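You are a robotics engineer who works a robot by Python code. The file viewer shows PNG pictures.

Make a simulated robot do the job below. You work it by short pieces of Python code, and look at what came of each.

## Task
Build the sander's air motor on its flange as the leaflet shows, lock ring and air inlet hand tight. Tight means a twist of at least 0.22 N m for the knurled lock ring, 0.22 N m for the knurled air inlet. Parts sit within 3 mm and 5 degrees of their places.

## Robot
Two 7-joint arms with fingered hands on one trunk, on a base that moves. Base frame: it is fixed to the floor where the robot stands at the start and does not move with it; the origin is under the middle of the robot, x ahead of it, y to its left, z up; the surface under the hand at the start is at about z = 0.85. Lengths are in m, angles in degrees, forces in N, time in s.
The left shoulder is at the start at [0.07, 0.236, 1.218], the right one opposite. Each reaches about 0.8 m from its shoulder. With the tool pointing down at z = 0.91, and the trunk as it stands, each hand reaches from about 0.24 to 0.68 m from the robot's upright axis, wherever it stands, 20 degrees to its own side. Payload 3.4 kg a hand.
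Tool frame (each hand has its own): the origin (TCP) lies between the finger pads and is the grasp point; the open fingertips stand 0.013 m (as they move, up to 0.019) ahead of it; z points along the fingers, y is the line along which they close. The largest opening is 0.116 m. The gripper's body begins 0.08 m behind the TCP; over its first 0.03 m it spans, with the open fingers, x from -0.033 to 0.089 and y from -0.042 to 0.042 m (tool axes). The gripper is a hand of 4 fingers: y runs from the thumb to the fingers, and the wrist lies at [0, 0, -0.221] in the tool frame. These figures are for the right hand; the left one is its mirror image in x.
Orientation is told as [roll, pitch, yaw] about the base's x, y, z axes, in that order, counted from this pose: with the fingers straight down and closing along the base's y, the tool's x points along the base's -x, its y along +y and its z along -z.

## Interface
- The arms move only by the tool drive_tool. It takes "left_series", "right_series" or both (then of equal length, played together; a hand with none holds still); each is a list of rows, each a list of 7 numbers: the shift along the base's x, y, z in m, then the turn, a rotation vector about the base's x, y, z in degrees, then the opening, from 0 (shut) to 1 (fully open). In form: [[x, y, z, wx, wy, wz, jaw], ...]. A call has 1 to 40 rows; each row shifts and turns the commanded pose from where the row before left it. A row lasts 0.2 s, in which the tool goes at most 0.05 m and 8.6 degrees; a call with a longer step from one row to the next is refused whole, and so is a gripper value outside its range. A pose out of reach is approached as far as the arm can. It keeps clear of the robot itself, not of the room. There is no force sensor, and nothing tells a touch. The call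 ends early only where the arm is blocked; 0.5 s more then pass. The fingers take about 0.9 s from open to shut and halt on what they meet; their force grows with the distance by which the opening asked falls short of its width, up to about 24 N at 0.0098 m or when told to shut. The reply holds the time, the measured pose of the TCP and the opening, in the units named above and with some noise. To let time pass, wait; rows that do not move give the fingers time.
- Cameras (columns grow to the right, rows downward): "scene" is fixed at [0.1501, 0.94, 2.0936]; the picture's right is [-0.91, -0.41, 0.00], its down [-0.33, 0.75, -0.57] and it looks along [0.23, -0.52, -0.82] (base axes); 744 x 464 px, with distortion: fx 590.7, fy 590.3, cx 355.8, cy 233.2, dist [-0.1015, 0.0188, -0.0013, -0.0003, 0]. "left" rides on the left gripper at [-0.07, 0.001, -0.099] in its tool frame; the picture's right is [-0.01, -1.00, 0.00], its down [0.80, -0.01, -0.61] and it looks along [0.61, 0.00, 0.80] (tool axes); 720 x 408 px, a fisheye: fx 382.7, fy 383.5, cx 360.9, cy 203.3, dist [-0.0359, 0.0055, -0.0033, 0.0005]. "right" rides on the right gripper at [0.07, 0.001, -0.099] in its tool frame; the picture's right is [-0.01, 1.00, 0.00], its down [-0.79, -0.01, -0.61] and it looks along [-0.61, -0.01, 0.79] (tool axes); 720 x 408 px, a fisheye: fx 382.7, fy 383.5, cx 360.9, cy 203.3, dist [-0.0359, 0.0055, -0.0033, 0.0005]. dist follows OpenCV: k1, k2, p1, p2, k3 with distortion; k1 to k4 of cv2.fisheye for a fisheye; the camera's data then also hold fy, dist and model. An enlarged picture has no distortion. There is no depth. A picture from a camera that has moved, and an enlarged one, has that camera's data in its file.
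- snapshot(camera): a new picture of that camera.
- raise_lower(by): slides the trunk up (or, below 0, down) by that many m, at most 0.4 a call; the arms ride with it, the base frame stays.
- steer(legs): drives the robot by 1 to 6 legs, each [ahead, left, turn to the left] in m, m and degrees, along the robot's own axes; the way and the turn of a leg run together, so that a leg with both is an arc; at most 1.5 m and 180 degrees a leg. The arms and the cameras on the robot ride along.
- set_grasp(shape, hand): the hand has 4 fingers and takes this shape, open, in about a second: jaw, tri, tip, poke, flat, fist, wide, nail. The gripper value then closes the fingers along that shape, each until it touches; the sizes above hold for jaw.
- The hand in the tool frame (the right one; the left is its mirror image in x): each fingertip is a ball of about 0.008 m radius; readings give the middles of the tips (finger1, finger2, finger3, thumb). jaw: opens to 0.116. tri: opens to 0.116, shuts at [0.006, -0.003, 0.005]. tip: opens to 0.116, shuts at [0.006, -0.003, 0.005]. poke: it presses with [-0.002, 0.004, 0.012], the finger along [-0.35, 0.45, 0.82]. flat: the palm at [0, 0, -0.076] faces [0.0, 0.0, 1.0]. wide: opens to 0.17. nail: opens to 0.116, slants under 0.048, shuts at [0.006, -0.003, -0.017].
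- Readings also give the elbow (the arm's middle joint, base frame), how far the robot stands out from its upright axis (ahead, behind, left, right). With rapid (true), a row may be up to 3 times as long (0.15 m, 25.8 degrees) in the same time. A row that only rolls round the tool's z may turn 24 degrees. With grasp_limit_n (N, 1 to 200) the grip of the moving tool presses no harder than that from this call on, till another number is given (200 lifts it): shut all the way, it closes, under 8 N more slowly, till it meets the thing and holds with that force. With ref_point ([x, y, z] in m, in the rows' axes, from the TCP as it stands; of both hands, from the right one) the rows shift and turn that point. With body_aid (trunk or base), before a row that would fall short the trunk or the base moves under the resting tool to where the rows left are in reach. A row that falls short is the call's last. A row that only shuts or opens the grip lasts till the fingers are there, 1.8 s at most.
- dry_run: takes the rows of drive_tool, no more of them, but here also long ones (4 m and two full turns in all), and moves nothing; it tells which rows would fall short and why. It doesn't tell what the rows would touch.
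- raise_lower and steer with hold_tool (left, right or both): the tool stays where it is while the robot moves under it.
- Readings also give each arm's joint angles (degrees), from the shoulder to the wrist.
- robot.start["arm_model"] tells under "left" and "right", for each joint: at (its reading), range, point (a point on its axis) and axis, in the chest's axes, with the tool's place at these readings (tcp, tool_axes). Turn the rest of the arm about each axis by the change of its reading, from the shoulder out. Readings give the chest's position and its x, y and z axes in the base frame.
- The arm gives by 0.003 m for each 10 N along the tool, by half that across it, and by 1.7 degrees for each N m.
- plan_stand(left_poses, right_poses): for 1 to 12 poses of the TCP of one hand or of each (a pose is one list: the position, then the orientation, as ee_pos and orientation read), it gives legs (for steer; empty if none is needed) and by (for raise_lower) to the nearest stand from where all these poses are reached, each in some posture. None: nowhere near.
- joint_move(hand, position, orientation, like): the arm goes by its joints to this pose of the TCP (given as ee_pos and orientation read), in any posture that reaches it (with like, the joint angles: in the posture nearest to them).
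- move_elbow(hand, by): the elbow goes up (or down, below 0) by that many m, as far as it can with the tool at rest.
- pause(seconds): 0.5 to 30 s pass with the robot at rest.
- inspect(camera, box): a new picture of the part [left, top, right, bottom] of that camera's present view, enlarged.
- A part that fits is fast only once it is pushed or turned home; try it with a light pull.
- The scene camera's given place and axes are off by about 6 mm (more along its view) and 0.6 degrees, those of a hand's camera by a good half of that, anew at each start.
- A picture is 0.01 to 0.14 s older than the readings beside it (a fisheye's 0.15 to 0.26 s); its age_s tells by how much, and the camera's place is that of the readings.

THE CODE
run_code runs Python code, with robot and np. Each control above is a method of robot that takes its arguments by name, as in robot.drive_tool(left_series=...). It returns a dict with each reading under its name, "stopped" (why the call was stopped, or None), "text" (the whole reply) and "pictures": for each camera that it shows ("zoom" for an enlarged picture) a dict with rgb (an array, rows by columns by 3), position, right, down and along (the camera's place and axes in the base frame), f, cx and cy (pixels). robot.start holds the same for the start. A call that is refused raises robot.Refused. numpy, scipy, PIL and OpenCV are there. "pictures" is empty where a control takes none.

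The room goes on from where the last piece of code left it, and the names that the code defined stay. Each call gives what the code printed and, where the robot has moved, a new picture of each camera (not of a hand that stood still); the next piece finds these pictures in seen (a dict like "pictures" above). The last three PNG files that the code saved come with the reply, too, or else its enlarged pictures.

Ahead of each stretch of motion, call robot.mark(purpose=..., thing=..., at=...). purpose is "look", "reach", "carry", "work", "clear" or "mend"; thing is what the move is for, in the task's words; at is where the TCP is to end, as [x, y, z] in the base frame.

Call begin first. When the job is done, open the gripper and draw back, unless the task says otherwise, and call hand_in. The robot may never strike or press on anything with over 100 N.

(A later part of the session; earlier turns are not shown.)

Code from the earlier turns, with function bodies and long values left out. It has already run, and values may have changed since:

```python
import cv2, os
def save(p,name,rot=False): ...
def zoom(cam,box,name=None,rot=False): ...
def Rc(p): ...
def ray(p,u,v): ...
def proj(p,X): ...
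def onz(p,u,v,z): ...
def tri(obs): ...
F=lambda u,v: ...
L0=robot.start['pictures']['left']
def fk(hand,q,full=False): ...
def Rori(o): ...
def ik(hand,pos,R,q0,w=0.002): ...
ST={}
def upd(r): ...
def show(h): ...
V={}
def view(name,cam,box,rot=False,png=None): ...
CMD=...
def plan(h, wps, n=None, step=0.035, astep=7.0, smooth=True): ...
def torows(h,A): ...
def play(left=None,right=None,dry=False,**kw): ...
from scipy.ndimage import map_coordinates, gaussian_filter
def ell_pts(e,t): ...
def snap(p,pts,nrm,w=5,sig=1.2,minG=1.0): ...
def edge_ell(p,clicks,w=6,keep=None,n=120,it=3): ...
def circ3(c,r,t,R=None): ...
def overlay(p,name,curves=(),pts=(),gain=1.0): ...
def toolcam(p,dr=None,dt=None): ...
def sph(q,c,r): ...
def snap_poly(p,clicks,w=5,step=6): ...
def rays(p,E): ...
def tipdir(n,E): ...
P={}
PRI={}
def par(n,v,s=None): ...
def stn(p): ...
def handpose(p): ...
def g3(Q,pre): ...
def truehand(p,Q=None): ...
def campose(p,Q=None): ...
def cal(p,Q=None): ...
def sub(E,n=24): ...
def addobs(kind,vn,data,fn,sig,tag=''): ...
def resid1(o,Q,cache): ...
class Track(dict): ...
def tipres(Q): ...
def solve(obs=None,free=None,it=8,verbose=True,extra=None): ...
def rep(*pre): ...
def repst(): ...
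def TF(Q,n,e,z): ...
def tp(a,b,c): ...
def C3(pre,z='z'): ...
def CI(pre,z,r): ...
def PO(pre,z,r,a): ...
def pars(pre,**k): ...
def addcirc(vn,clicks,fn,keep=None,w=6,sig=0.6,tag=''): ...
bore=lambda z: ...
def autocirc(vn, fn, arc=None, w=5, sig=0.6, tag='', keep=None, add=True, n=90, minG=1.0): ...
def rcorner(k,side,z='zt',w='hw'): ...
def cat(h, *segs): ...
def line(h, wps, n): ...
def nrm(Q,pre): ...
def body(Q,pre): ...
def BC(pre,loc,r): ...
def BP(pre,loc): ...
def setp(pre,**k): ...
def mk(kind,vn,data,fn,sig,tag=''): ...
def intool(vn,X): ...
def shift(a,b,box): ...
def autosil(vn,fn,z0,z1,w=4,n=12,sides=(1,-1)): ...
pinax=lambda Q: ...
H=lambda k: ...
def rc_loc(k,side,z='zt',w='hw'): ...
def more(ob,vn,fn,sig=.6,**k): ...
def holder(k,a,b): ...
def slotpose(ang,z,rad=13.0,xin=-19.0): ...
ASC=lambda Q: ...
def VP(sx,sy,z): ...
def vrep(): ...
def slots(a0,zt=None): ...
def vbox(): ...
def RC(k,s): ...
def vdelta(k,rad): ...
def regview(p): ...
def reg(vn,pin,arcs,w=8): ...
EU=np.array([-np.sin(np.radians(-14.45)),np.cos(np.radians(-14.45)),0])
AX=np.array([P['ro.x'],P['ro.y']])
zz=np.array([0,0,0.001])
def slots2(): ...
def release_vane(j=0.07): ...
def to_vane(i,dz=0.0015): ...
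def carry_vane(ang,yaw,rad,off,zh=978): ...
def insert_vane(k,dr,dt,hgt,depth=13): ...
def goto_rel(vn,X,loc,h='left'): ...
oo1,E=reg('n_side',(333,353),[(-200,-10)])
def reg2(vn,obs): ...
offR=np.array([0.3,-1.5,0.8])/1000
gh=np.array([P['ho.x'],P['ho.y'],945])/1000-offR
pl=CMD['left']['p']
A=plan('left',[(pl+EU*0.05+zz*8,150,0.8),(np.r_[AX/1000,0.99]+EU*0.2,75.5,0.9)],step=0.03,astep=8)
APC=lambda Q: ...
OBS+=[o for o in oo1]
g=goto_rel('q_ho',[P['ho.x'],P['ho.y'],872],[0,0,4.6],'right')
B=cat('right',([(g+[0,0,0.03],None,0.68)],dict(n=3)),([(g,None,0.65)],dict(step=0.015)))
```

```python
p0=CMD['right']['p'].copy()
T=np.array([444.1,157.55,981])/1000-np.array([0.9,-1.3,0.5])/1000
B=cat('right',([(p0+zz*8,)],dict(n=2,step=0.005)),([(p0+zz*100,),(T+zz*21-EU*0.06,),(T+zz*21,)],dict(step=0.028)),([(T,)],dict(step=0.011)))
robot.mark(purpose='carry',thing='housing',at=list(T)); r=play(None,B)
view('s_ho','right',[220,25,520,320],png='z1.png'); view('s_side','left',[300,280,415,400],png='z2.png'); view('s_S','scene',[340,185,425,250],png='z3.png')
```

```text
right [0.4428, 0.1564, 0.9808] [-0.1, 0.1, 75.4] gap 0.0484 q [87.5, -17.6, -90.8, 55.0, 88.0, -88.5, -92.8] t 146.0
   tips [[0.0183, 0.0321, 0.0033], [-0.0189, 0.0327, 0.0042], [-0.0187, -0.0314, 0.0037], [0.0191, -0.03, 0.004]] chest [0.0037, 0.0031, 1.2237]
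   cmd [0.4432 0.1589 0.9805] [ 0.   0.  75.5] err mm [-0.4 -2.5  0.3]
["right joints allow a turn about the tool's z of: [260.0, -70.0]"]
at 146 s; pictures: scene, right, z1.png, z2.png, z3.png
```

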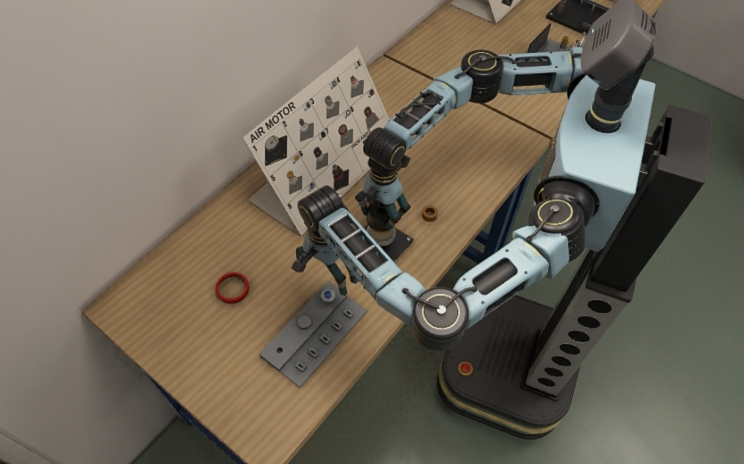

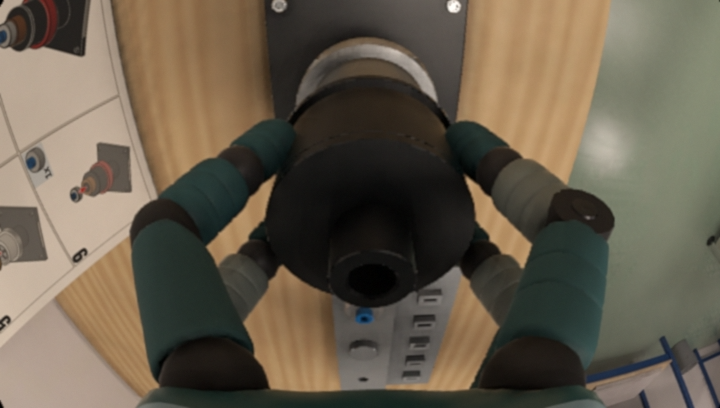

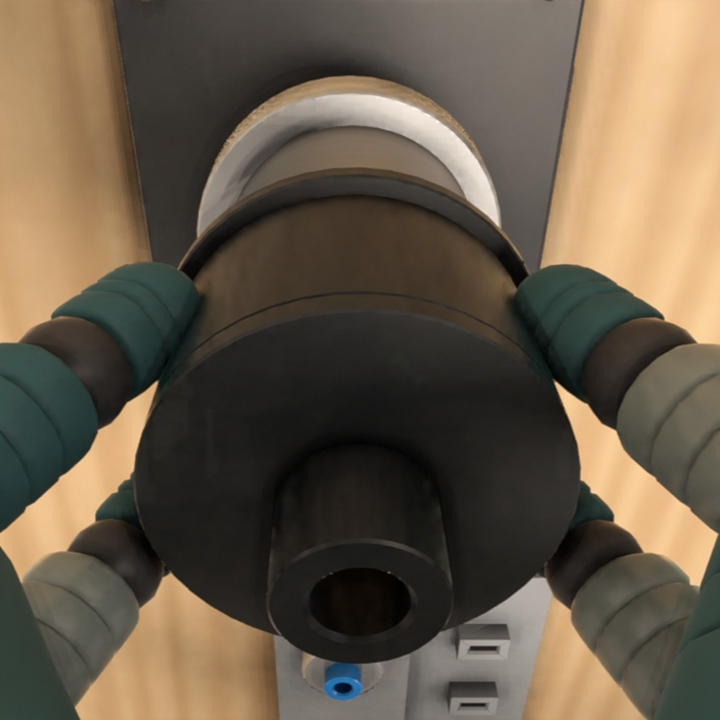

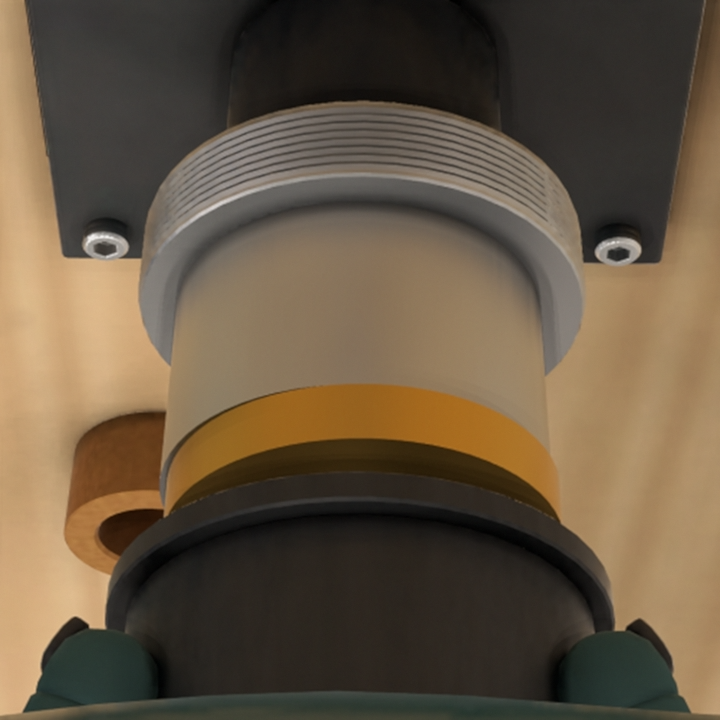

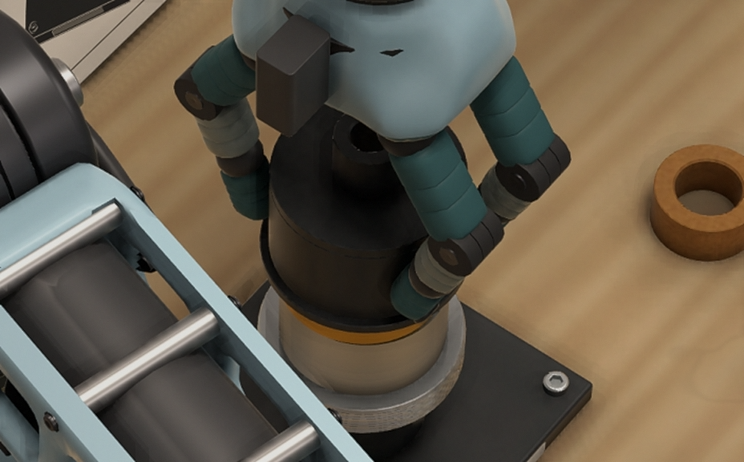

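```python
OBS[:]=[o for o in OBS if not(o['v']=='q_side' and o['tag']=='fl')]
# model features of the housing from the view before gripping
addobs('circ','r_ho0',sub(np.r_[snap_poly(V['r_ho0'],[(135,320),(121,380),(135,440),(185,497),(255,530)],w=3),snap_poly(V['r_ho0'],[(565,320),(577,380),(563,440),(513,497),(448,530)],w=3)]),CI('ho','z','r'),.7,'hot')
addobs('circ','r_ho0',sub(snap_poly(V['r_ho0'],[(175,155),(240,88),(345,57),(450,87),(517,152)],w=3)),CI('ho','zb','rb'),1.5,'hob')
addobs('circ','r_ho0',sub(snap_poly(V['r_ho0'],[(275,540),(310,558),(352,564),(395,557),(428,538)],w=3)),CI('ho','zn','rn'),1,'hon')
CYB=lambda Q:(C3('as')(Q)-[0,0,30],Q['cyl.r'])
oo=[mk('circ','s_side',sub(snap_poly(V['s_side'],[(180,505),(225,466),(290,445),(360,438),(440,447),(505,472),(545,505)],w=3)),APC,.7,'ap'),
    mk('circ','s_side',sub(snap_poly(V['s_side'],[(350,383),(420,388),(490,412),(540,452)],w=3)),lambda Q:(C3('ap')(Q)-[0,0,8],Q['pl.r']),.7,'apb'),
    mk('circ','s_ho',sub(snap_poly(V['s_ho'],[(240,190),(265,157),(305,133),(350,125),(400,135),(440,160),(462,190)],w=3)),CYB,1.5,'cyb'),
    mk('circ','s_ho',sub(snap_poly(V['s_ho'],[(201,222),(215,170),(270,115),(350,94),(430,117),(485,172),(499,222)],w=3)),CI('fl','z','r'),1,'fl')]
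solve(OBS+oo,verbose=False); rep('ho','ap','as','fl')
HZ=lambda k:P['ho.'+k]-P['ho.zb']
setp('hh',x=444,y=157,z=954,nx=0,ny=0,a=0); PRI['hh.a']=(0,1)
ob=[mk('circ','s_ho',sub(np.r_[snap_poly(V['s_ho'],[(147,425),(133,480),(148,542),(198,598),(268,632)],w=3),snap_poly(V['s_ho'],[(568,425),(581,480),(567,542),(518,598),(450,630)],w=3)]),BC('hh',(0,0,HZ('z')),'ho.r'),.7,'hot'),
    mk('circ','s_ho',sub(snap_poly(V['s_ho'],[(285,638),(320,657),(360,663),(402,656),(435,636)],w=3)),BC('hh',(0,0,HZ('zn')),'ho.rn'),1,'hon'),
    mk('circ','s_ho',sub(snap_poly(V['s_ho'],[(185,258),(250,196),(355,168),(460,196),(522,258)],w=3)),BC('hh',(0,0,0),'ho.rb'),1,'hob'),
    mk('circ','s_side',sub(snap_poly(V['s_side'],[(112,580),(160,520),(250,483),(360,472),(470,487),(560,525),(607,585)],w=3)),BC('hh',(0,0,0),'ho.rb'),.7,'hob')]
solve(OBS+oo+ob); rep('hh','ap','as','fl'); c,R=body(P,'hh'); print(c-C3('ap')(P),c-C3('as')(P),c-C3('fl')(P),intool('s_ho',c))
```

```text
ho.x=320.97(0.30)  ho.y=-95.52(0.41)  ho.z=892.80(0.28)  ho.r=32.41(0.05)  ho.zn=911.92(0.28)  ho.rn=11.83(0.10)  ho.rb=35.19(0.09)  ho.zb=850.28(0.26)  ho.rh=7.45(0.06)
ap.x=444.59(0.24)  ap.y=157.49(0.25)  ap.z=947.88(0.26)
as.x=443.55(0.23)  as.y=157.68(0.24)  as.z=939.93(0.34)
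fl.x=444.16(0.23)  fl.y=157.44(0.24)  fl.z=909.92(0.33)  fl.r=35.30(0.04)  fl.rh=7.03(0.02)  fl.pr=23.92(0.09)  fl.pa=-104.86(0.11)  fl.zp=946.53(0.34)  fl.rp=1.94(0.02)
rms/sig 0.70 bad: ["s_tray:('n2', 'e2', 'zU'):2.8", "r_tray:('n1', 'e2', 'zT'):3.4", 'B_rot:rb:1.7', 'O_v:pin:2.3', 'O_w:as:1.2', 'p_pl:as:2.2', 's_ho:hot:1.3']
hh.x=444.25(0.24)  hh.y=157.49(0.25)  hh.z=956.03(0.28)  hh.nx=-0.03(0.10)  hh.ny=0.41(0.15)  hh.a=0.00(1.00)
ap.x=444.61(0.23)  ap.y=157.50(0.25)  ap.z=947.81(0.25)
as.x=443.53(0.23)  as.y=157.69(0.24)  as.z=939.97(0.30)
fl.x=444.14(0.23)  fl.y=157.45(0.24)  fl.z=909.96(0.30)  fl.r=35.30(0.04)  fl.rh=7.03(0.02)  fl.pr=23.91(0.09)  fl.pa=-104.86(0.11)  fl.zp=946.57(0.31)  fl.rp=1.95(0.02)
[-0.3663 -0.0104  8.2171] [ 0.7102 -0.2022 16.0565] [ 0.106   0.0377 46.0703] [-0.4496  0.6346 25.9699]
at 146 s; pictures: none, as the robot has not moved
```

```python
p0=CMD['right']['p'].copy()
robot.mark(purpose='carry',thing='housing',at=list(p0-zz*46))
r=play(None,plan('right',[(p0-zz*22,)],step=0.004))
view('t_ho','right',[220,25,520,320],png='z1.png'); s=shift('s_ho','t_ho',(250,520,470,640)); print(s)
view('t_side','left',[300,280,415,400],png='z2.png')
if np.abs(s[0]).max()<5:
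    r=play(None,plan('right',[(p0-zz*45.7,)],step=0.005))
    view('u_ho','right',[220,25,520,320],png='z1.png'); s=shift('s_ho','u_ho',(250,520,470,640)); print(s)
    view('u_side','left',[300,280,415,400],png='z3.png')
```

```text
right [0.4436, 0.1568, 0.96] [-0.1, 0.1, 75.4] gap 0.0484 q [86.8, -17.8, -94.2, 54.6, 89.2, -85.5, -92.9] t 148.1
   tips [[0.0183, 0.0321, 0.0033], [-0.0189, 0.0327, 0.0042], [-0.0187, -0.0314, 0.0037], [0.0191, -0.03, 0.004]] chest [0.0035, 0.0024, 1.2227]
   cmd [0.4432 0.1589 0.9585] [ 0.   0.  75.5] err mm [ 0.4 -2.1  1.5]
["right joints allow a turn about the tool's z of: [260.0, -70.0]"]
(array([-0.5 ,  0.03], dtype=float32), 0.917)
right [0.4424, 0.1569, 0.9355] [0.0, 0.1, 75.4] gap 0.0484 q [84.1, -18.2, -95.6, 53.4, 87.6, -83.6, -93.4] t 149.9
   tips [[0.0183, 0.0321, 0.0033], [-0.0189, 0.0327, 0.0042], [-0.0187, -0.0314, 0.0037], [0.0191, -0.03, 0.004]] chest [0.0035, 0.0025, 1.2227]
   cmd [0.4432 0.1589 0.9348] [ 0.   0.  75.5] err mm [-0.8 -2.   0.7]
["right joints allow a turn about the tool's z of: [260.0, -70.0]"]
(array([-1.01,  0.  ], dtype=float32), 0.887)
at 150 s; pictures: scene, right, z2.png, z1.png, z3.png
```

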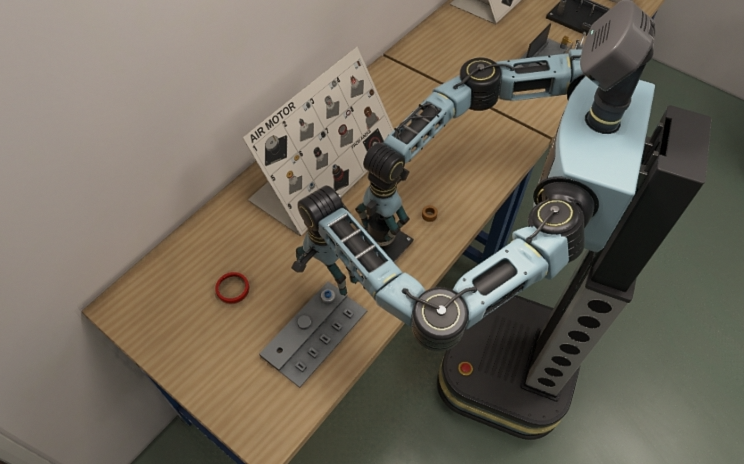

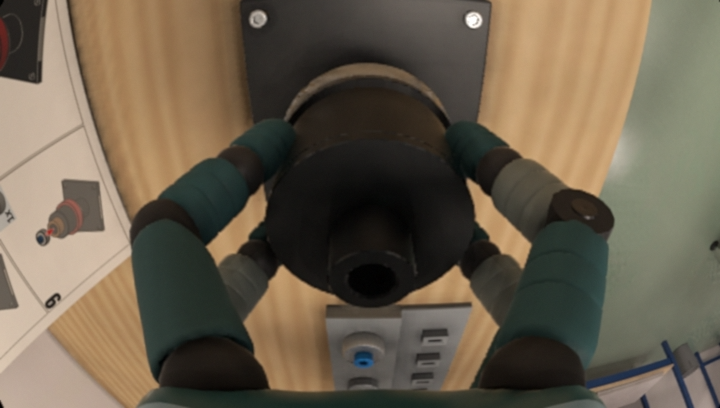

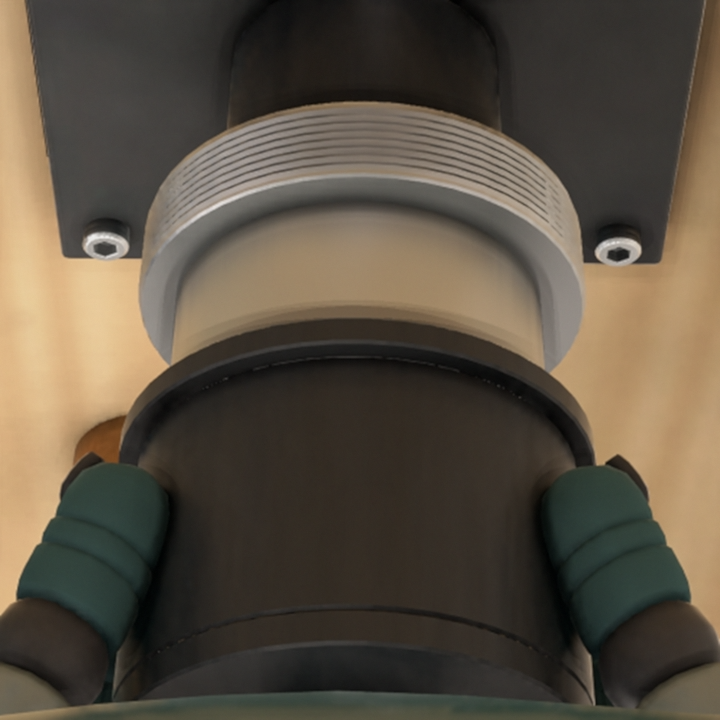

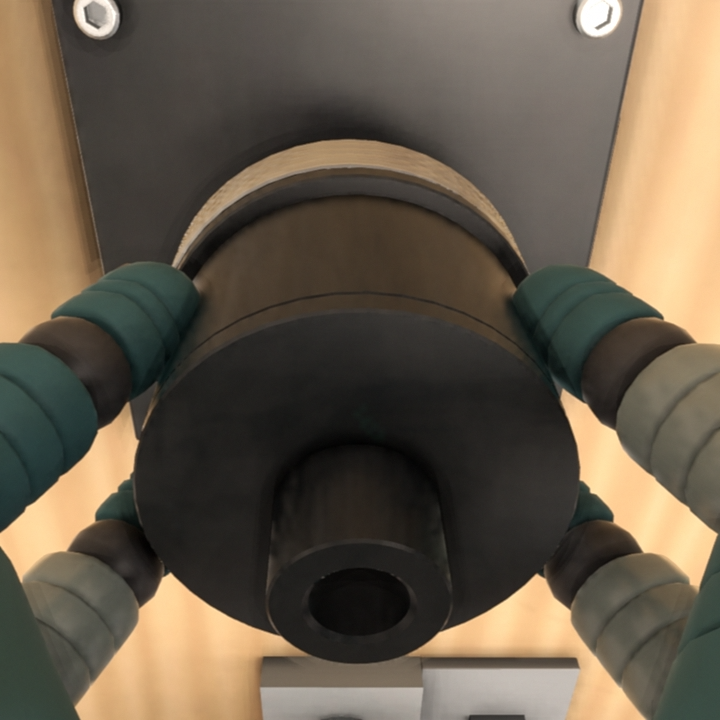

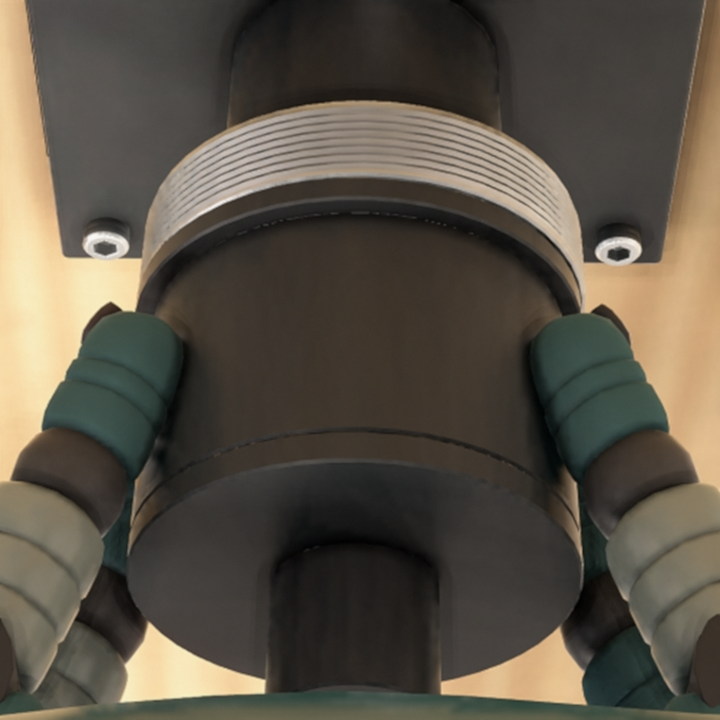

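```python
p0=CMD['right']['p'].copy()
robot.mark(purpose='clear',thing='housing',at=list(p0+zz*65))
B=cat('right',([(p0-zz*0.5,None,0.68)],dict(n=3)),([(p0+zz*65,None,0.75)],dict(step=0.025)))
r=play(None,B)
view('v_ho','right',[270,20,465,240],png='z1.png'); view('v_side','left',[300,280,415,400],png='z2.png'); view('v_base','scene',[400,140,660,440],png='z3.png')
for dx,dy in ((0.115,0.10),(0.125,0.10),(0.11,0.14),(0.135,0.06)):
    ch2=np.array(ST['chest position'])+[dx,dy,0]; print(dx,dy)
    for h,t,y in (('left',[0.721,0.421,0.864],75),('left',[0.721,0.421,1.0],75),('left',[0.444,0.157,0.915],75),('left',[0.444,0.157,1.01],75),('left',[0.496,0.355,0.878],75),('right',[0.3615,0.023,0.865],75),('right',[0.444,0.157,0.99],75)):
        q,e=ik(h,np.array(t)-ch2,Rori([0,0,y]),np.array(ST[h+'_joint angles']) if h=='left' else np.array([85,30,-95,110,85,-85,-80.]),w=0.02); print('  ',h,t,q.round(0),round(e,1))
```

```text
right [0.4422, 0.1557, 0.9999] [-0.1, 0.1, 75.4] gap 0.0853 q [90.0, -17.1, -89.7, 56.0, 89.7, -90.2, -92.4] t 152.9
   tips [[0.0184, 0.0502, 0.005], [-0.0188, 0.0508, 0.0048], [-0.0197, -0.051, 0.0054], [0.0181, -0.0506, 0.0035]] chest [0.0033, 0.0024, 1.2227]
   cmd [0.4432 0.1589 0.9998] [ 0.   0.  75.5] err mm [-1.  -3.2  0.1]
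["right joints allow a turn about the tool's z of: [260.0, -70.0]"]
0.115 0.1
   left [0.721, 0.421, 0.864] [  70.   30.  -75.   42. -105.   80.   -4.] 0.0
   left [0.721, 0.421, 1.0] [  81.   36.  -72.   53. -103.   96.    0.] 0.0
   left [0.444, 0.157, 0.915] [  59.   32.  -79.  123. -115.   99.   72.] 0.0
   left [0.444, 0.157, 1.01] [ 74.  31. -74. 126. -97. 104.  77.] 0.0
   left [0.496, 0.355, 0.878] [  56.   68.  -77.  121. -110.   81.   39.] 0.0
   right [0.3615, 0.023, 0.865] [  74.   35. -108.  135.   61.  -81.  -60.] 0.0
   right [0.444, 0.157, 0.99] [ 89.   8. -91. 107.  88. -89. -67.] 0.0
0.125 0.1
   left [0.721, 0.421, 0.864] [  69.   34.  -75.   49. -105.   81.   -1.] 0.0
   left [0.721, 0.421, 1.0] [  80.   39.  -72.   58. -103.   96.    3.] 0.0
   left [0.444, 0.157, 0.915] [  59.   32.  -79.  125. -115.   99.   73.] 0.0
   left [0.444, 0.157, 1.01] [ 74.  31. -74. 128. -97. 104.  79.] 0.0
   left [0.496, 0.355, 0.878] [  56.   69.  -77.  123. -111.   80.   40.] 0.0
   right [0.3615, 0.023, 0.865] [  73.   35. -109.  137.   60.  -82.  -58.] 0.0
   right [0.444, 0.157, 0.99] [ 89.   8. -91. 109.  88. -89. -65.] 0.0
0.11 0.14
   left [0.721, 0.421, 0.864] [  70.   26.  -75.   42. -106.   81.    0.] 0.0
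   left [0.721, 0.421, 1.0] [  82.   32.  -73.   53. -103.   96.    5.] 0.0
   left [0.444, 0.157, 0.915] [  60.   23.  -80.  116. -115.   99.   74.] 0.0
   left [0.444, 0.157, 1.01] [ 75.  22. -75. 119. -98. 104.  79.] 0.0
   left [0.496, 0.355, 0.878] [  57.   60.  -77.  120. -112.   84.   44.] 0.0
   right [0.3615, 0.023, 0.865] [  75.   46. -110.  139.   59.  -79.  -67.] 0.0
   right [0.444, 0.157, 0.99] [ 89.  17. -91. 114.  88. -89. -68.] 0.0
0.135 0.06
   left [0.721, 0.421, 0.864] [  68.   38.  -74.   50. -104.   80.   -5.] 0.0
   left [0.721, 0.421, 1.0] [  80.   44.  -71.   59. -102.   96.   -1.] 0.0
   left [0.444, 0.157, 0.915] [  57.   41.  -78.  132. -115.   98.   71.] 0.0
   left [0.444, 0.157, 1.01] [ 73.  41. -73. 135. -95. 103.  77.] 0.0
   left [0.496, 0.355, 0.878] [  56.   77.  -79.  124. -109.   76.   34.] 0.0
   right [0.3615, 0.023, 0.865] [  72.   25. -108.  132.   61.  -83.  -53.] 0.0
   right [0.444, 0.157, 0.99] [ 88.  -0. -91. 102.  88. -90. -63.] 0.0
at 153 s; pictures: scene, right, z1.png, z2.png, z3.png
```

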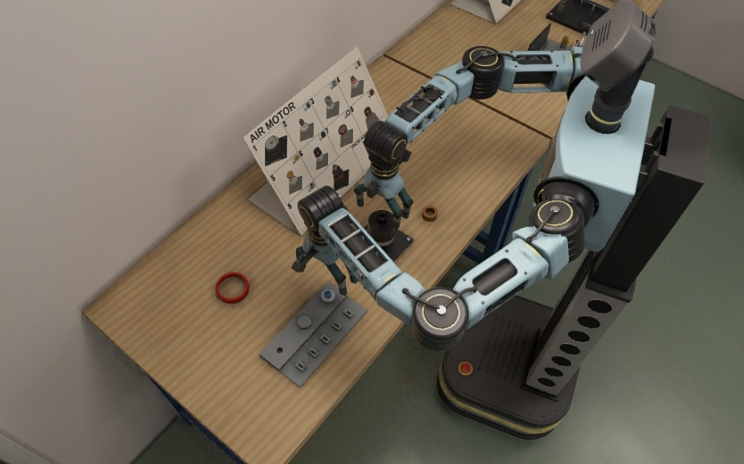

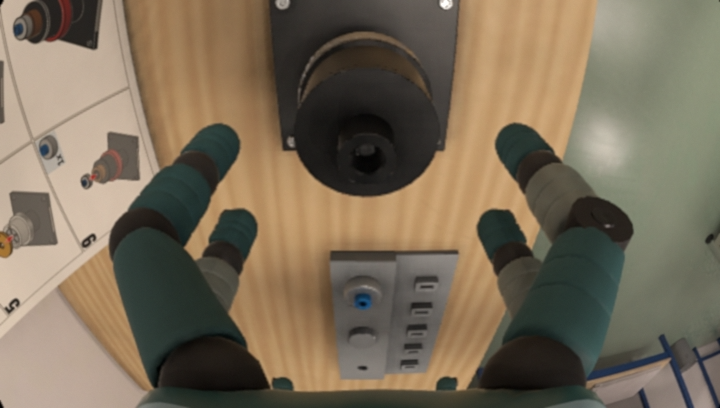

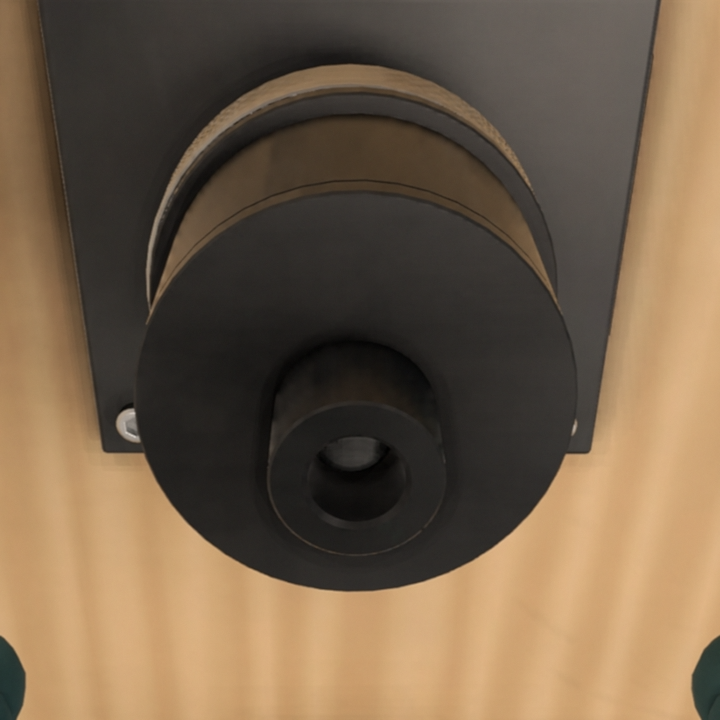

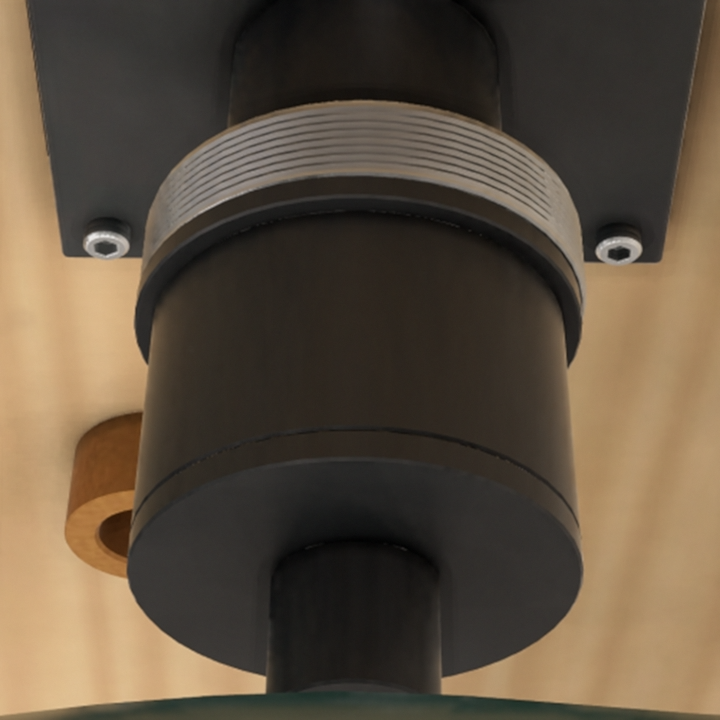

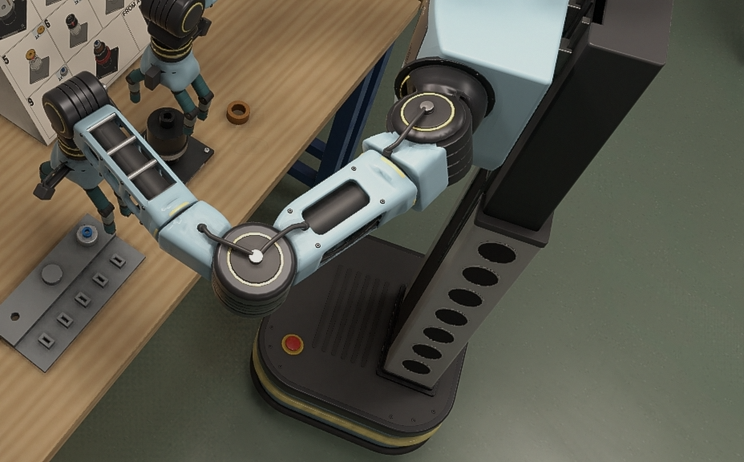

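```python
sc=cal('v_base')
def ony(p,u,v,y):
    o,d=ray(p,u,v); return o+d*(y-o[1])/d[1]
for y in (0.12,0.15): print('trunk low rear corner',ony(sc,497,169,y))
print('leg foot',onz(sc,325,188,0),'base corners',onz(sc,262,320,0.22),onz(sc,262,365,0.22),onz(sc,400,432,0.22),onz(sc,365,237,0.22))
Lw=cal(dict(L0,cam='left'))
for uv in [(612,262),(660,258),(700,262),(615,330)]:
    print(uv,[ (lambda o,d:(o+d*(x-o[0])/d[0]).round(3))(*ray(Lw,*uv)) for x in (0.10,0.13)])
print(ST['stands out'],ST['trunk travel left (down, up)'])
```

```text
trunk low rear corner [-0.038  0.12   1.057]
trunk low rear corner [-0.031   0.15    1.0948]
leg foot [ 0.1943 -0.4653  0.    ] base corners [0.2201 0.082  0.22  ] [0.1858 0.1829 0.22  ] [-0.128   0.2057  0.22  ] [ 0.0617 -0.2209  0.22  ]
(612, 262) [array([0.1  , 0.088, 1.037]), array([0.13 , 0.12 , 1.064])]
(660, 258) [array([ 0.1  , -0.01 ,  1.039]), array([0.13 , 0.032, 1.066])]
(700, 262) [array([ 0.1  , -0.102,  1.057]), array([ 0.13 , -0.051,  1.083])]
(615, 330) [array([0.1  , 0.137, 1.139]), array([0.13 , 0.165, 1.156])]
[0.568, 0.263, 0.54, 0.299] [-0.73, 0.21]
at 153 s; pictures: none, as the robot has not moved
```

```python
robot.mark(purpose='reach',thing='lock ring',at=[0.721,0.421,0.92])
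r=upd(robot.steer(legs=[[0.125,0.10,0]],hold_tool='right')); print(r['text'])
```

```text
time: 156.9
left_ee_pos: [0.6202, 0.4513, 0.9878]
left_orientation: [0.2, -0.2, 75.9]
left_finger_gap: 0.1036
left_shape: jaw
left_fingertips: [[-0.0193, 0.0603, 0.0045], [0.0198, 0.0607, 0.0052], [0.0188, -0.0605, 0.0047], [-0.0194, -0.0601, 0.0033]]
left_joint angles: [70.7, 63.6, -67.6, 94.1, -98.4, 95.6, 14.2]
left_elbow: [0.3379, 0.5703, 1.185]
right_ee_pos: [0.4441, 0.1541, 1.0009]
right_orientation: [-0.1, 0.0, 75.3]
right_finger_gap: 0.0853
right_shape: jaw
right_fingertips: [[0.0184, 0.0502, 0.005], [-0.0188, 0.0508, 0.0048], [-0.0197, -0.051, 0.0054], [0.0181, -0.0506, 0.0035]]
right_joint angles: [90.5, 8.7, -90.7, 109.8, 90.2, -89.2, -64.3]
right_elbow: [0.47, -0.1494, 1.2268]
trunk travel left (down, up): [-0.731, 0.209]
robot x, y, heading: [0.1263, 0.1018, -0.1]
stands out: [0.568, 0.263, 0.539, 0.304]
chest position: [0.1293, 0.1013, 1.2233]
chest axes: [[1.0, 0.0, -0.0024], [0.0, 1.0, -0.0012], [0.0024, 0.0012, 1.0]]
at 157 s; pictures: scene, left
```

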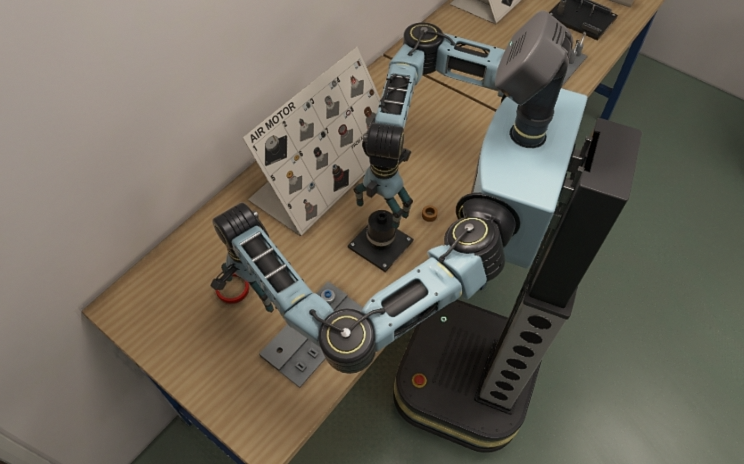

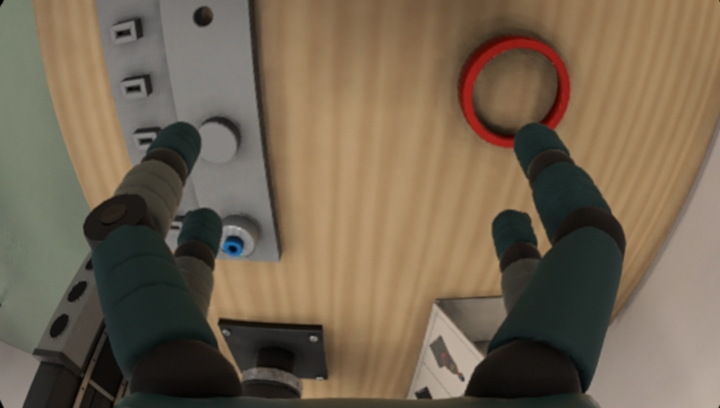

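```python
CMD['left']['p']=np.array(ST['left_ee_pos'])-np.array([-0.5,1.0,-1.8])/1000
CMD['right']['p']=np.array(ST['right_ee_pos'])-np.array([-0.5,-2.3,0.5])/1000
view('w_ring','left',[450,25,580,155]); view('w_in','left',[205,205,275,275])
g=np.array([P['rg.x'],P['rg.y'],915])/1000
A=plan('left',[(g+zz*45,80,0.9),(g,85,0.85)],step=0.022)
B=plan('right',[([0.435,0.10,1.005],75.5),([0.408,-0.02,0.99],75.5,0.75)],step=0.03,n=len(A))
play(A,B,dry=True)
robot.mark(purpose='reach',thing='lock ring',at=list(g)); r=play(A,B)
view('x_ring','left',[255,30,465,225],png='z1.png'); view('x_side','right',[315,265,440,395],png='z2.png')
```

```text
every row is in reach
left [0.7188, 0.4224, 0.9126] [0.3, -0.1, 85.2] gap 0.0989 q [71.0, 38.1, -71.3, 57.1, -106.1, 87.5, 12.1] t 159.7
   tips [[-0.0194, 0.0576, 0.0054], [0.0198, 0.0584, 0.0048], [0.0185, -0.0572, 0.0052], [-0.0194, -0.0571, 0.0053]] chest [0.1292, 0.1003, 1.2239]
   cmd [0.7205 0.4211 0.915 ] [ 0.  0. 85.] err mm [-1.7  1.3 -2.4]
right [0.4074, -0.0213, 0.9905] [0.0, 0.0, 75.3] gap 0.0853 q [89.3, 49.4, -92.5, 143.3, 87.2, -88.6, -71.6] t 159.7
   tips [[0.0184, 0.0502, 0.005], [-0.0188, 0.0508, 0.0048], [-0.0197, -0.051, 0.0054], [0.0181, -0.0506, 0.0035]] chest [0.1292, 0.1003, 1.2239]
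   cmd [ 0.408 -0.02   0.99 ] [ 0.   0.  75.5] err mm [-0.6 -1.3  0.5]
["left joints allow a turn about the tool's z of: [180.0, -160.0]", "right joints allow a turn about the tool's z of: [240.0, -100.0]"]
at 160 s; pictures: scene, right, left, z1.png, z2.png
```

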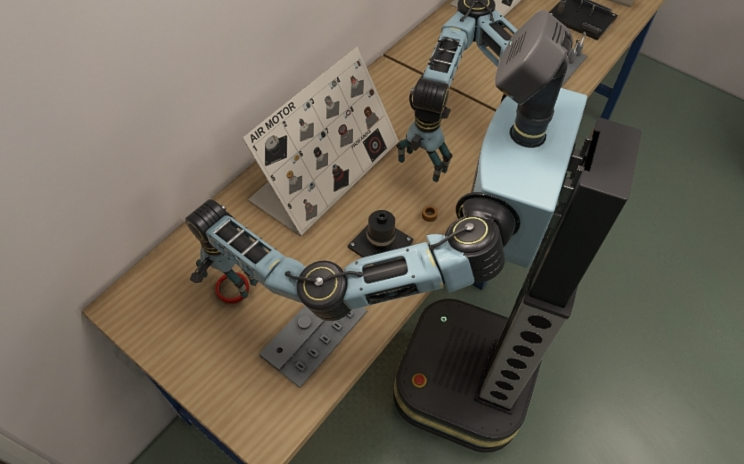

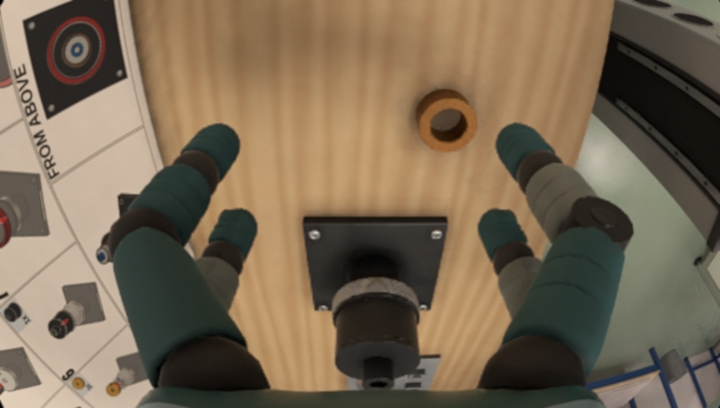

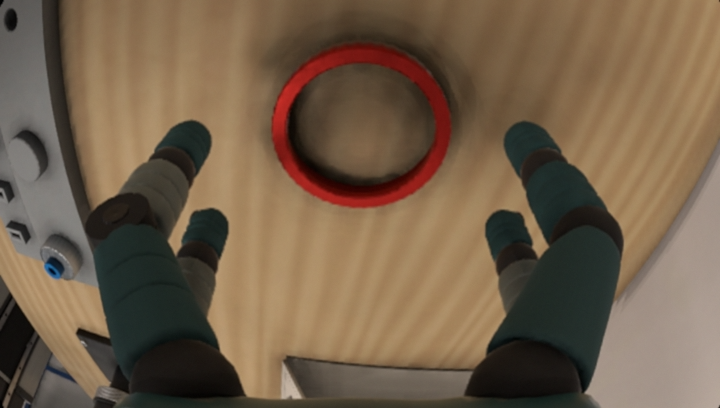

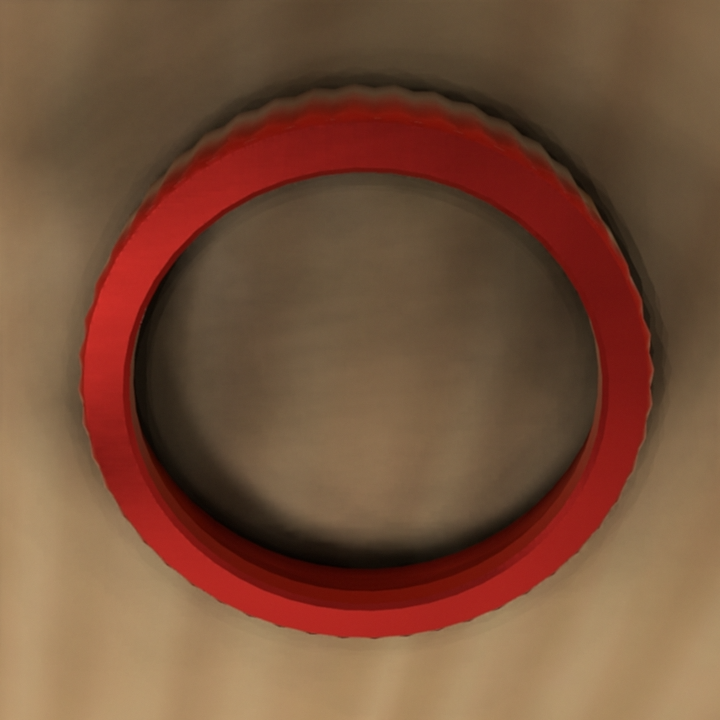

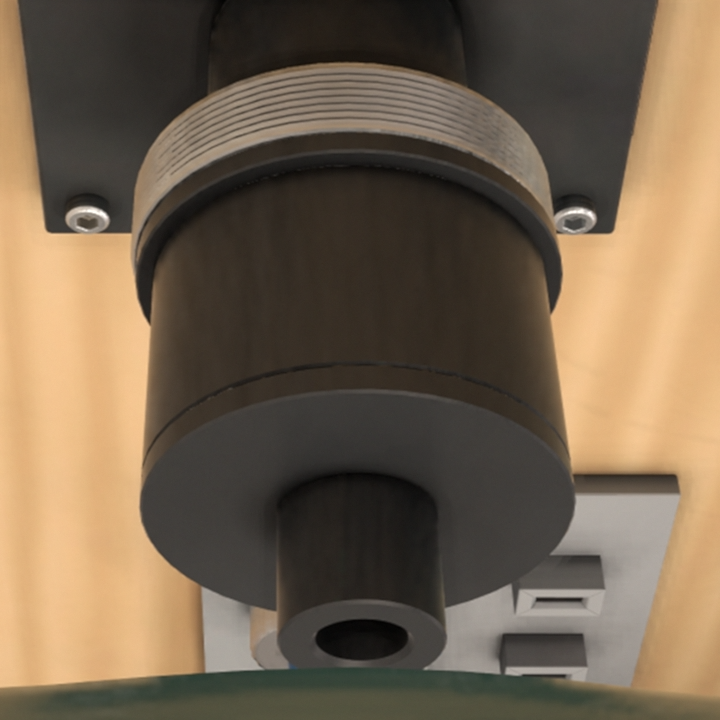

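```python
regview(V['x_ring']); regview(V['w_ring']); regview(V['x_side'])
for s in (stn(V['x_ring']),stn(V['w_ring']),stn(V['x_side'])):
    for k in 'xy': PRI[f'{s}.t{k}']=(0,2.0)
    PRI[f'{s}.rz']=(0,0.15)
addobs('circ','x_ring',sub(snap_poly(V['x_ring'],[(84,340),(85,420),(130,520),(230,607),(365,637),(500,608),(605,520),(648,420),(649,340)],w=4),40),CI('rg','z','r'),1.5,'rg')
addobs('circ','x_ring',sub(snap_poly(V['x_ring'],[(190,155),(270,103),(365,86),(460,103),(545,155)],w=4)),CI('rg','zb','r'),3,'rgb')
pars('rg',rl=33,zl=862,zc=864.6)
addobs('circ','x_ring',sub(snap_poly(V['x_ring'],[(150,290),(200,228),(280,184),(365,172),(450,185),(530,230),(580,290)],w=3)),CI('rg','zc','rl'),1,'rgl'); PRI['rg.zc']=(864.7,0.3)
addobs('circ','x_ring',sub(snap_poly(V['x_ring'],[(124,385),(140,465),(190,540),(270,592),(365,609),(460,593),(540,543),(590,470),(607,385)],w=3)),CI('rg','z','ri'),1.5,'rgi')
addobs('circ','x_ring',sub(snap_poly(V['x_ring'],[(200,525),(280,574),(365,589),(450,575),(530,527)],w=3)),CI('rg','zl','rl'),1.5,'rgl2')
pars('ah',x=443.7,y=157.5,z=952.4)
AHC=lambda Q:(C3('ah')(Q),Q['ho.r']); AHN=lambda Q:(C3('ah')(Q)+[0,0,Q['ho.zn']-Q['ho.z']],Q['ho.rn'])
addobs('circ','v_ho',sub(snap_poly(V['v_ho'],[(145,330),(137,400),(165,495),(245,565),(355,590),(465,565),(548,495),(577,400),(568,330)],w=3)),AHC,.7,'ah')
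addobs('circ','v_ho',sub(snap_poly(V['v_ho'],[(215,120),(275,81),(350,65),(430,82),(490,125)],w=3)),lambda Q:(np.array([Q['fl.x'],Q['fl.y'],Q['fl.zb']]),Q['fl.ro']),1.5,'flb'); par('fl.zb',896); par('fl.ro',36,0.5)
addobs('circ','v_side',sub(np.r_[snap_poly(V['v_side'],[(128,575),(150,620),(200,653),(260,674)],w=3),snap_poly(V['v_side'],[(582,575),(562,625),(510,657),(450,676)],w=3)]),AHC,.7,'ah')
addobs('circ','v_side',sub(snap_poly(V['v_side'],[(160,190),(230,127),(365,100),(495,130),(565,195)],w=3)),lambda Q:(np.array([Q['fl.x'],Q['fl.y'],Q['fl.zb']]),Q['fl.ro']),1.5,'flb')
addobs('circ','x_side',sub(np.r_[snap_poly(V['x_side'],[(141,510),(160,555),(210,590),(272,610)],w=3),snap_poly(V['x_side'],[(575,510),(556,553),(508,587),(450,606)],w=3)]),AHC,.7,'ah')
addobs('circ','x_side',sub(snap_poly(V['x_side'],[(150,155),(215,90),(340,62),(465,90),(535,158)],w=3)),lambda Q:(np.array([Q['fl.x'],Q['fl.y'],Q['fl.zb']]),Q['fl.ro']),1.5,'flb')
OBS+=oo[:2]
solve(); rep('rg','ah','fl'); 
for n in ('x_ring','x_side'): print(n,g3(P,stn(V[n])+'.t'),g3(P,stn(V[n])+'.r'))
# thread pitch and lip height from the side view
q=cal('v_side'); c=C3('fl')(P); d=q['position'][:2]*1000-c[:2]; d/=np.linalg.norm(d)
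zs=np.arange(893,917,0.05); X=np.array([[c[0]+d[0]*P['fl.ro'],c[1]+d[1]*P['fl.ro'],z] for z in zs])/1000; uv=proj(q,X)
g_=cv2.cvtColor(q['rgb'],cv2.COLOR_RGB2GRAY).astype(float); pr=np.mean([map_coordinates(g_,[uv[:,1],uv[:,0]+k],order=1) for k in range(-6,7)],0)
from scipy.signal import find_peaks
pk,_=find_peaks(-pr,prominence=8); print('grooves z',zs[pk].round(2)); print(np.c_[zs,pr][::10].round(0).T)
```

```text
rms/sig 0.72 bad: ["s_tray:('n2', 'e2', 'zU'):2.8", "r_tray:('n1', 'e2', 'zT'):3.4", 'B_rot:rb:1.8', 'O_w:as:1.2', 'p_pl:as:2.2', 'x_ring:rgl:1.8', 'x_side:ah:1.3']
rg.x=720.80(0.45)  rg.y=420.87(0.38)  rg.z=864.89(0.27)  rg.r=39.86(0.10)  rg.ri=34.16(0.10)  rg.zb=849.90(0.23)  rg.rl=33.56(0.11)  rg.zl=860.57(0.35)  rg.zc=865.30(0.26)
ah.x=443.56(0.24)  ah.y=157.77(0.27)  ah.z=952.75(0.61)
fl.x=444.29(0.23)  fl.y=157.39(0.23)  fl.z=909.75(0.34)  fl.r=35.28(0.05)  fl.rh=7.02(0.02)  fl.pr=23.92(0.11)  fl.pa=-104.90(0.11)  fl.zp=946.39(0.34)  fl.rp=1.94(0.02)  fl.zb=896.09(0.66)  fl.ro=35.75(0.16)
x_ring [-1.4417  1.5489  1.1884] [-0.0076  0.0728 -0.0002]
x_side [-1.1214 -1.8714  0.9511] [-0.0035 -0.0115  0.0117]
grooves z [895.55 899.95 901.45 902.95 904.45 905.9  907.35 910.6 ]
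[[893. 893. 894. 894. 895. 895. 896. 896. 897. 897. 898. 898. 899. 899. 900. 900. 901. 901. 902. 902. 903. 903. 904. 904. 905. 905. 906. 906. 907. 907. 908.
  908. 909. 909. 910. 910. 911. 911. 912. 912. 913. 913. 914. 914. 915. 915. 916. 916.]
 [ 26.  24.  19.  19.  19.  17.  57. 117. 104. 102.  96. 101. 103.  99.  86. 106.  98.  86. 102.  96.  91. 105.  99.  89. 105.  99.  87. 105. 102.  91. 108.
  105. 114. 107.  86.  36.  36.  36.  37.  37.  36.  49.  46.  29.  28.  26.  22.  12.]]
at 160 s; pictures: none, as the robot has not moved
```

```python
g=goto_rel('x_ring',[P['rg.x'],P['rg.y'],P['rg.zb']+10.3],[0,0,5.0])
A=cat('left',([(g+[0,0,0.014],None,0.8)],dict(n=3)),([(g,None,0.78)],dict(step=0.006)))
robot.mark(purpose='reach',thing='lock ring',at=list(g)); r=play(A)
view('y_ring','left',[200,60,520,330],png='z1.png'); view('y_S','scene',[190,255,275,315],png='z2.png')
```

```text
delta mm [  1.   -2.4 -48.1] true-cmd [-0.7  2.2 -1.7]
left [0.7195, 0.4195, 0.8645] [0.3, -0.1, 85.3] gap 0.0901 q [67.5, 34.6, -72.5, 50.9, -107.1, 81.7, 9.9] t 161.6
   tips [[-0.0193, 0.0531, 0.0048], [0.0192, 0.0535, 0.0053], [0.0186, -0.0532, 0.0048], [-0.0184, -0.0524, 0.0049]] chest [0.1292, 0.1002, 1.2239]
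   cmd [0.7215 0.4186 0.8669] [ 0.  0. 85.] err mm [-2.   0.9 -2.4]
["left joints allow a turn about the tool's z of: [180.0, -160.0]"]
at 162 s; pictures: scene, left, z1.png, z2.png
```

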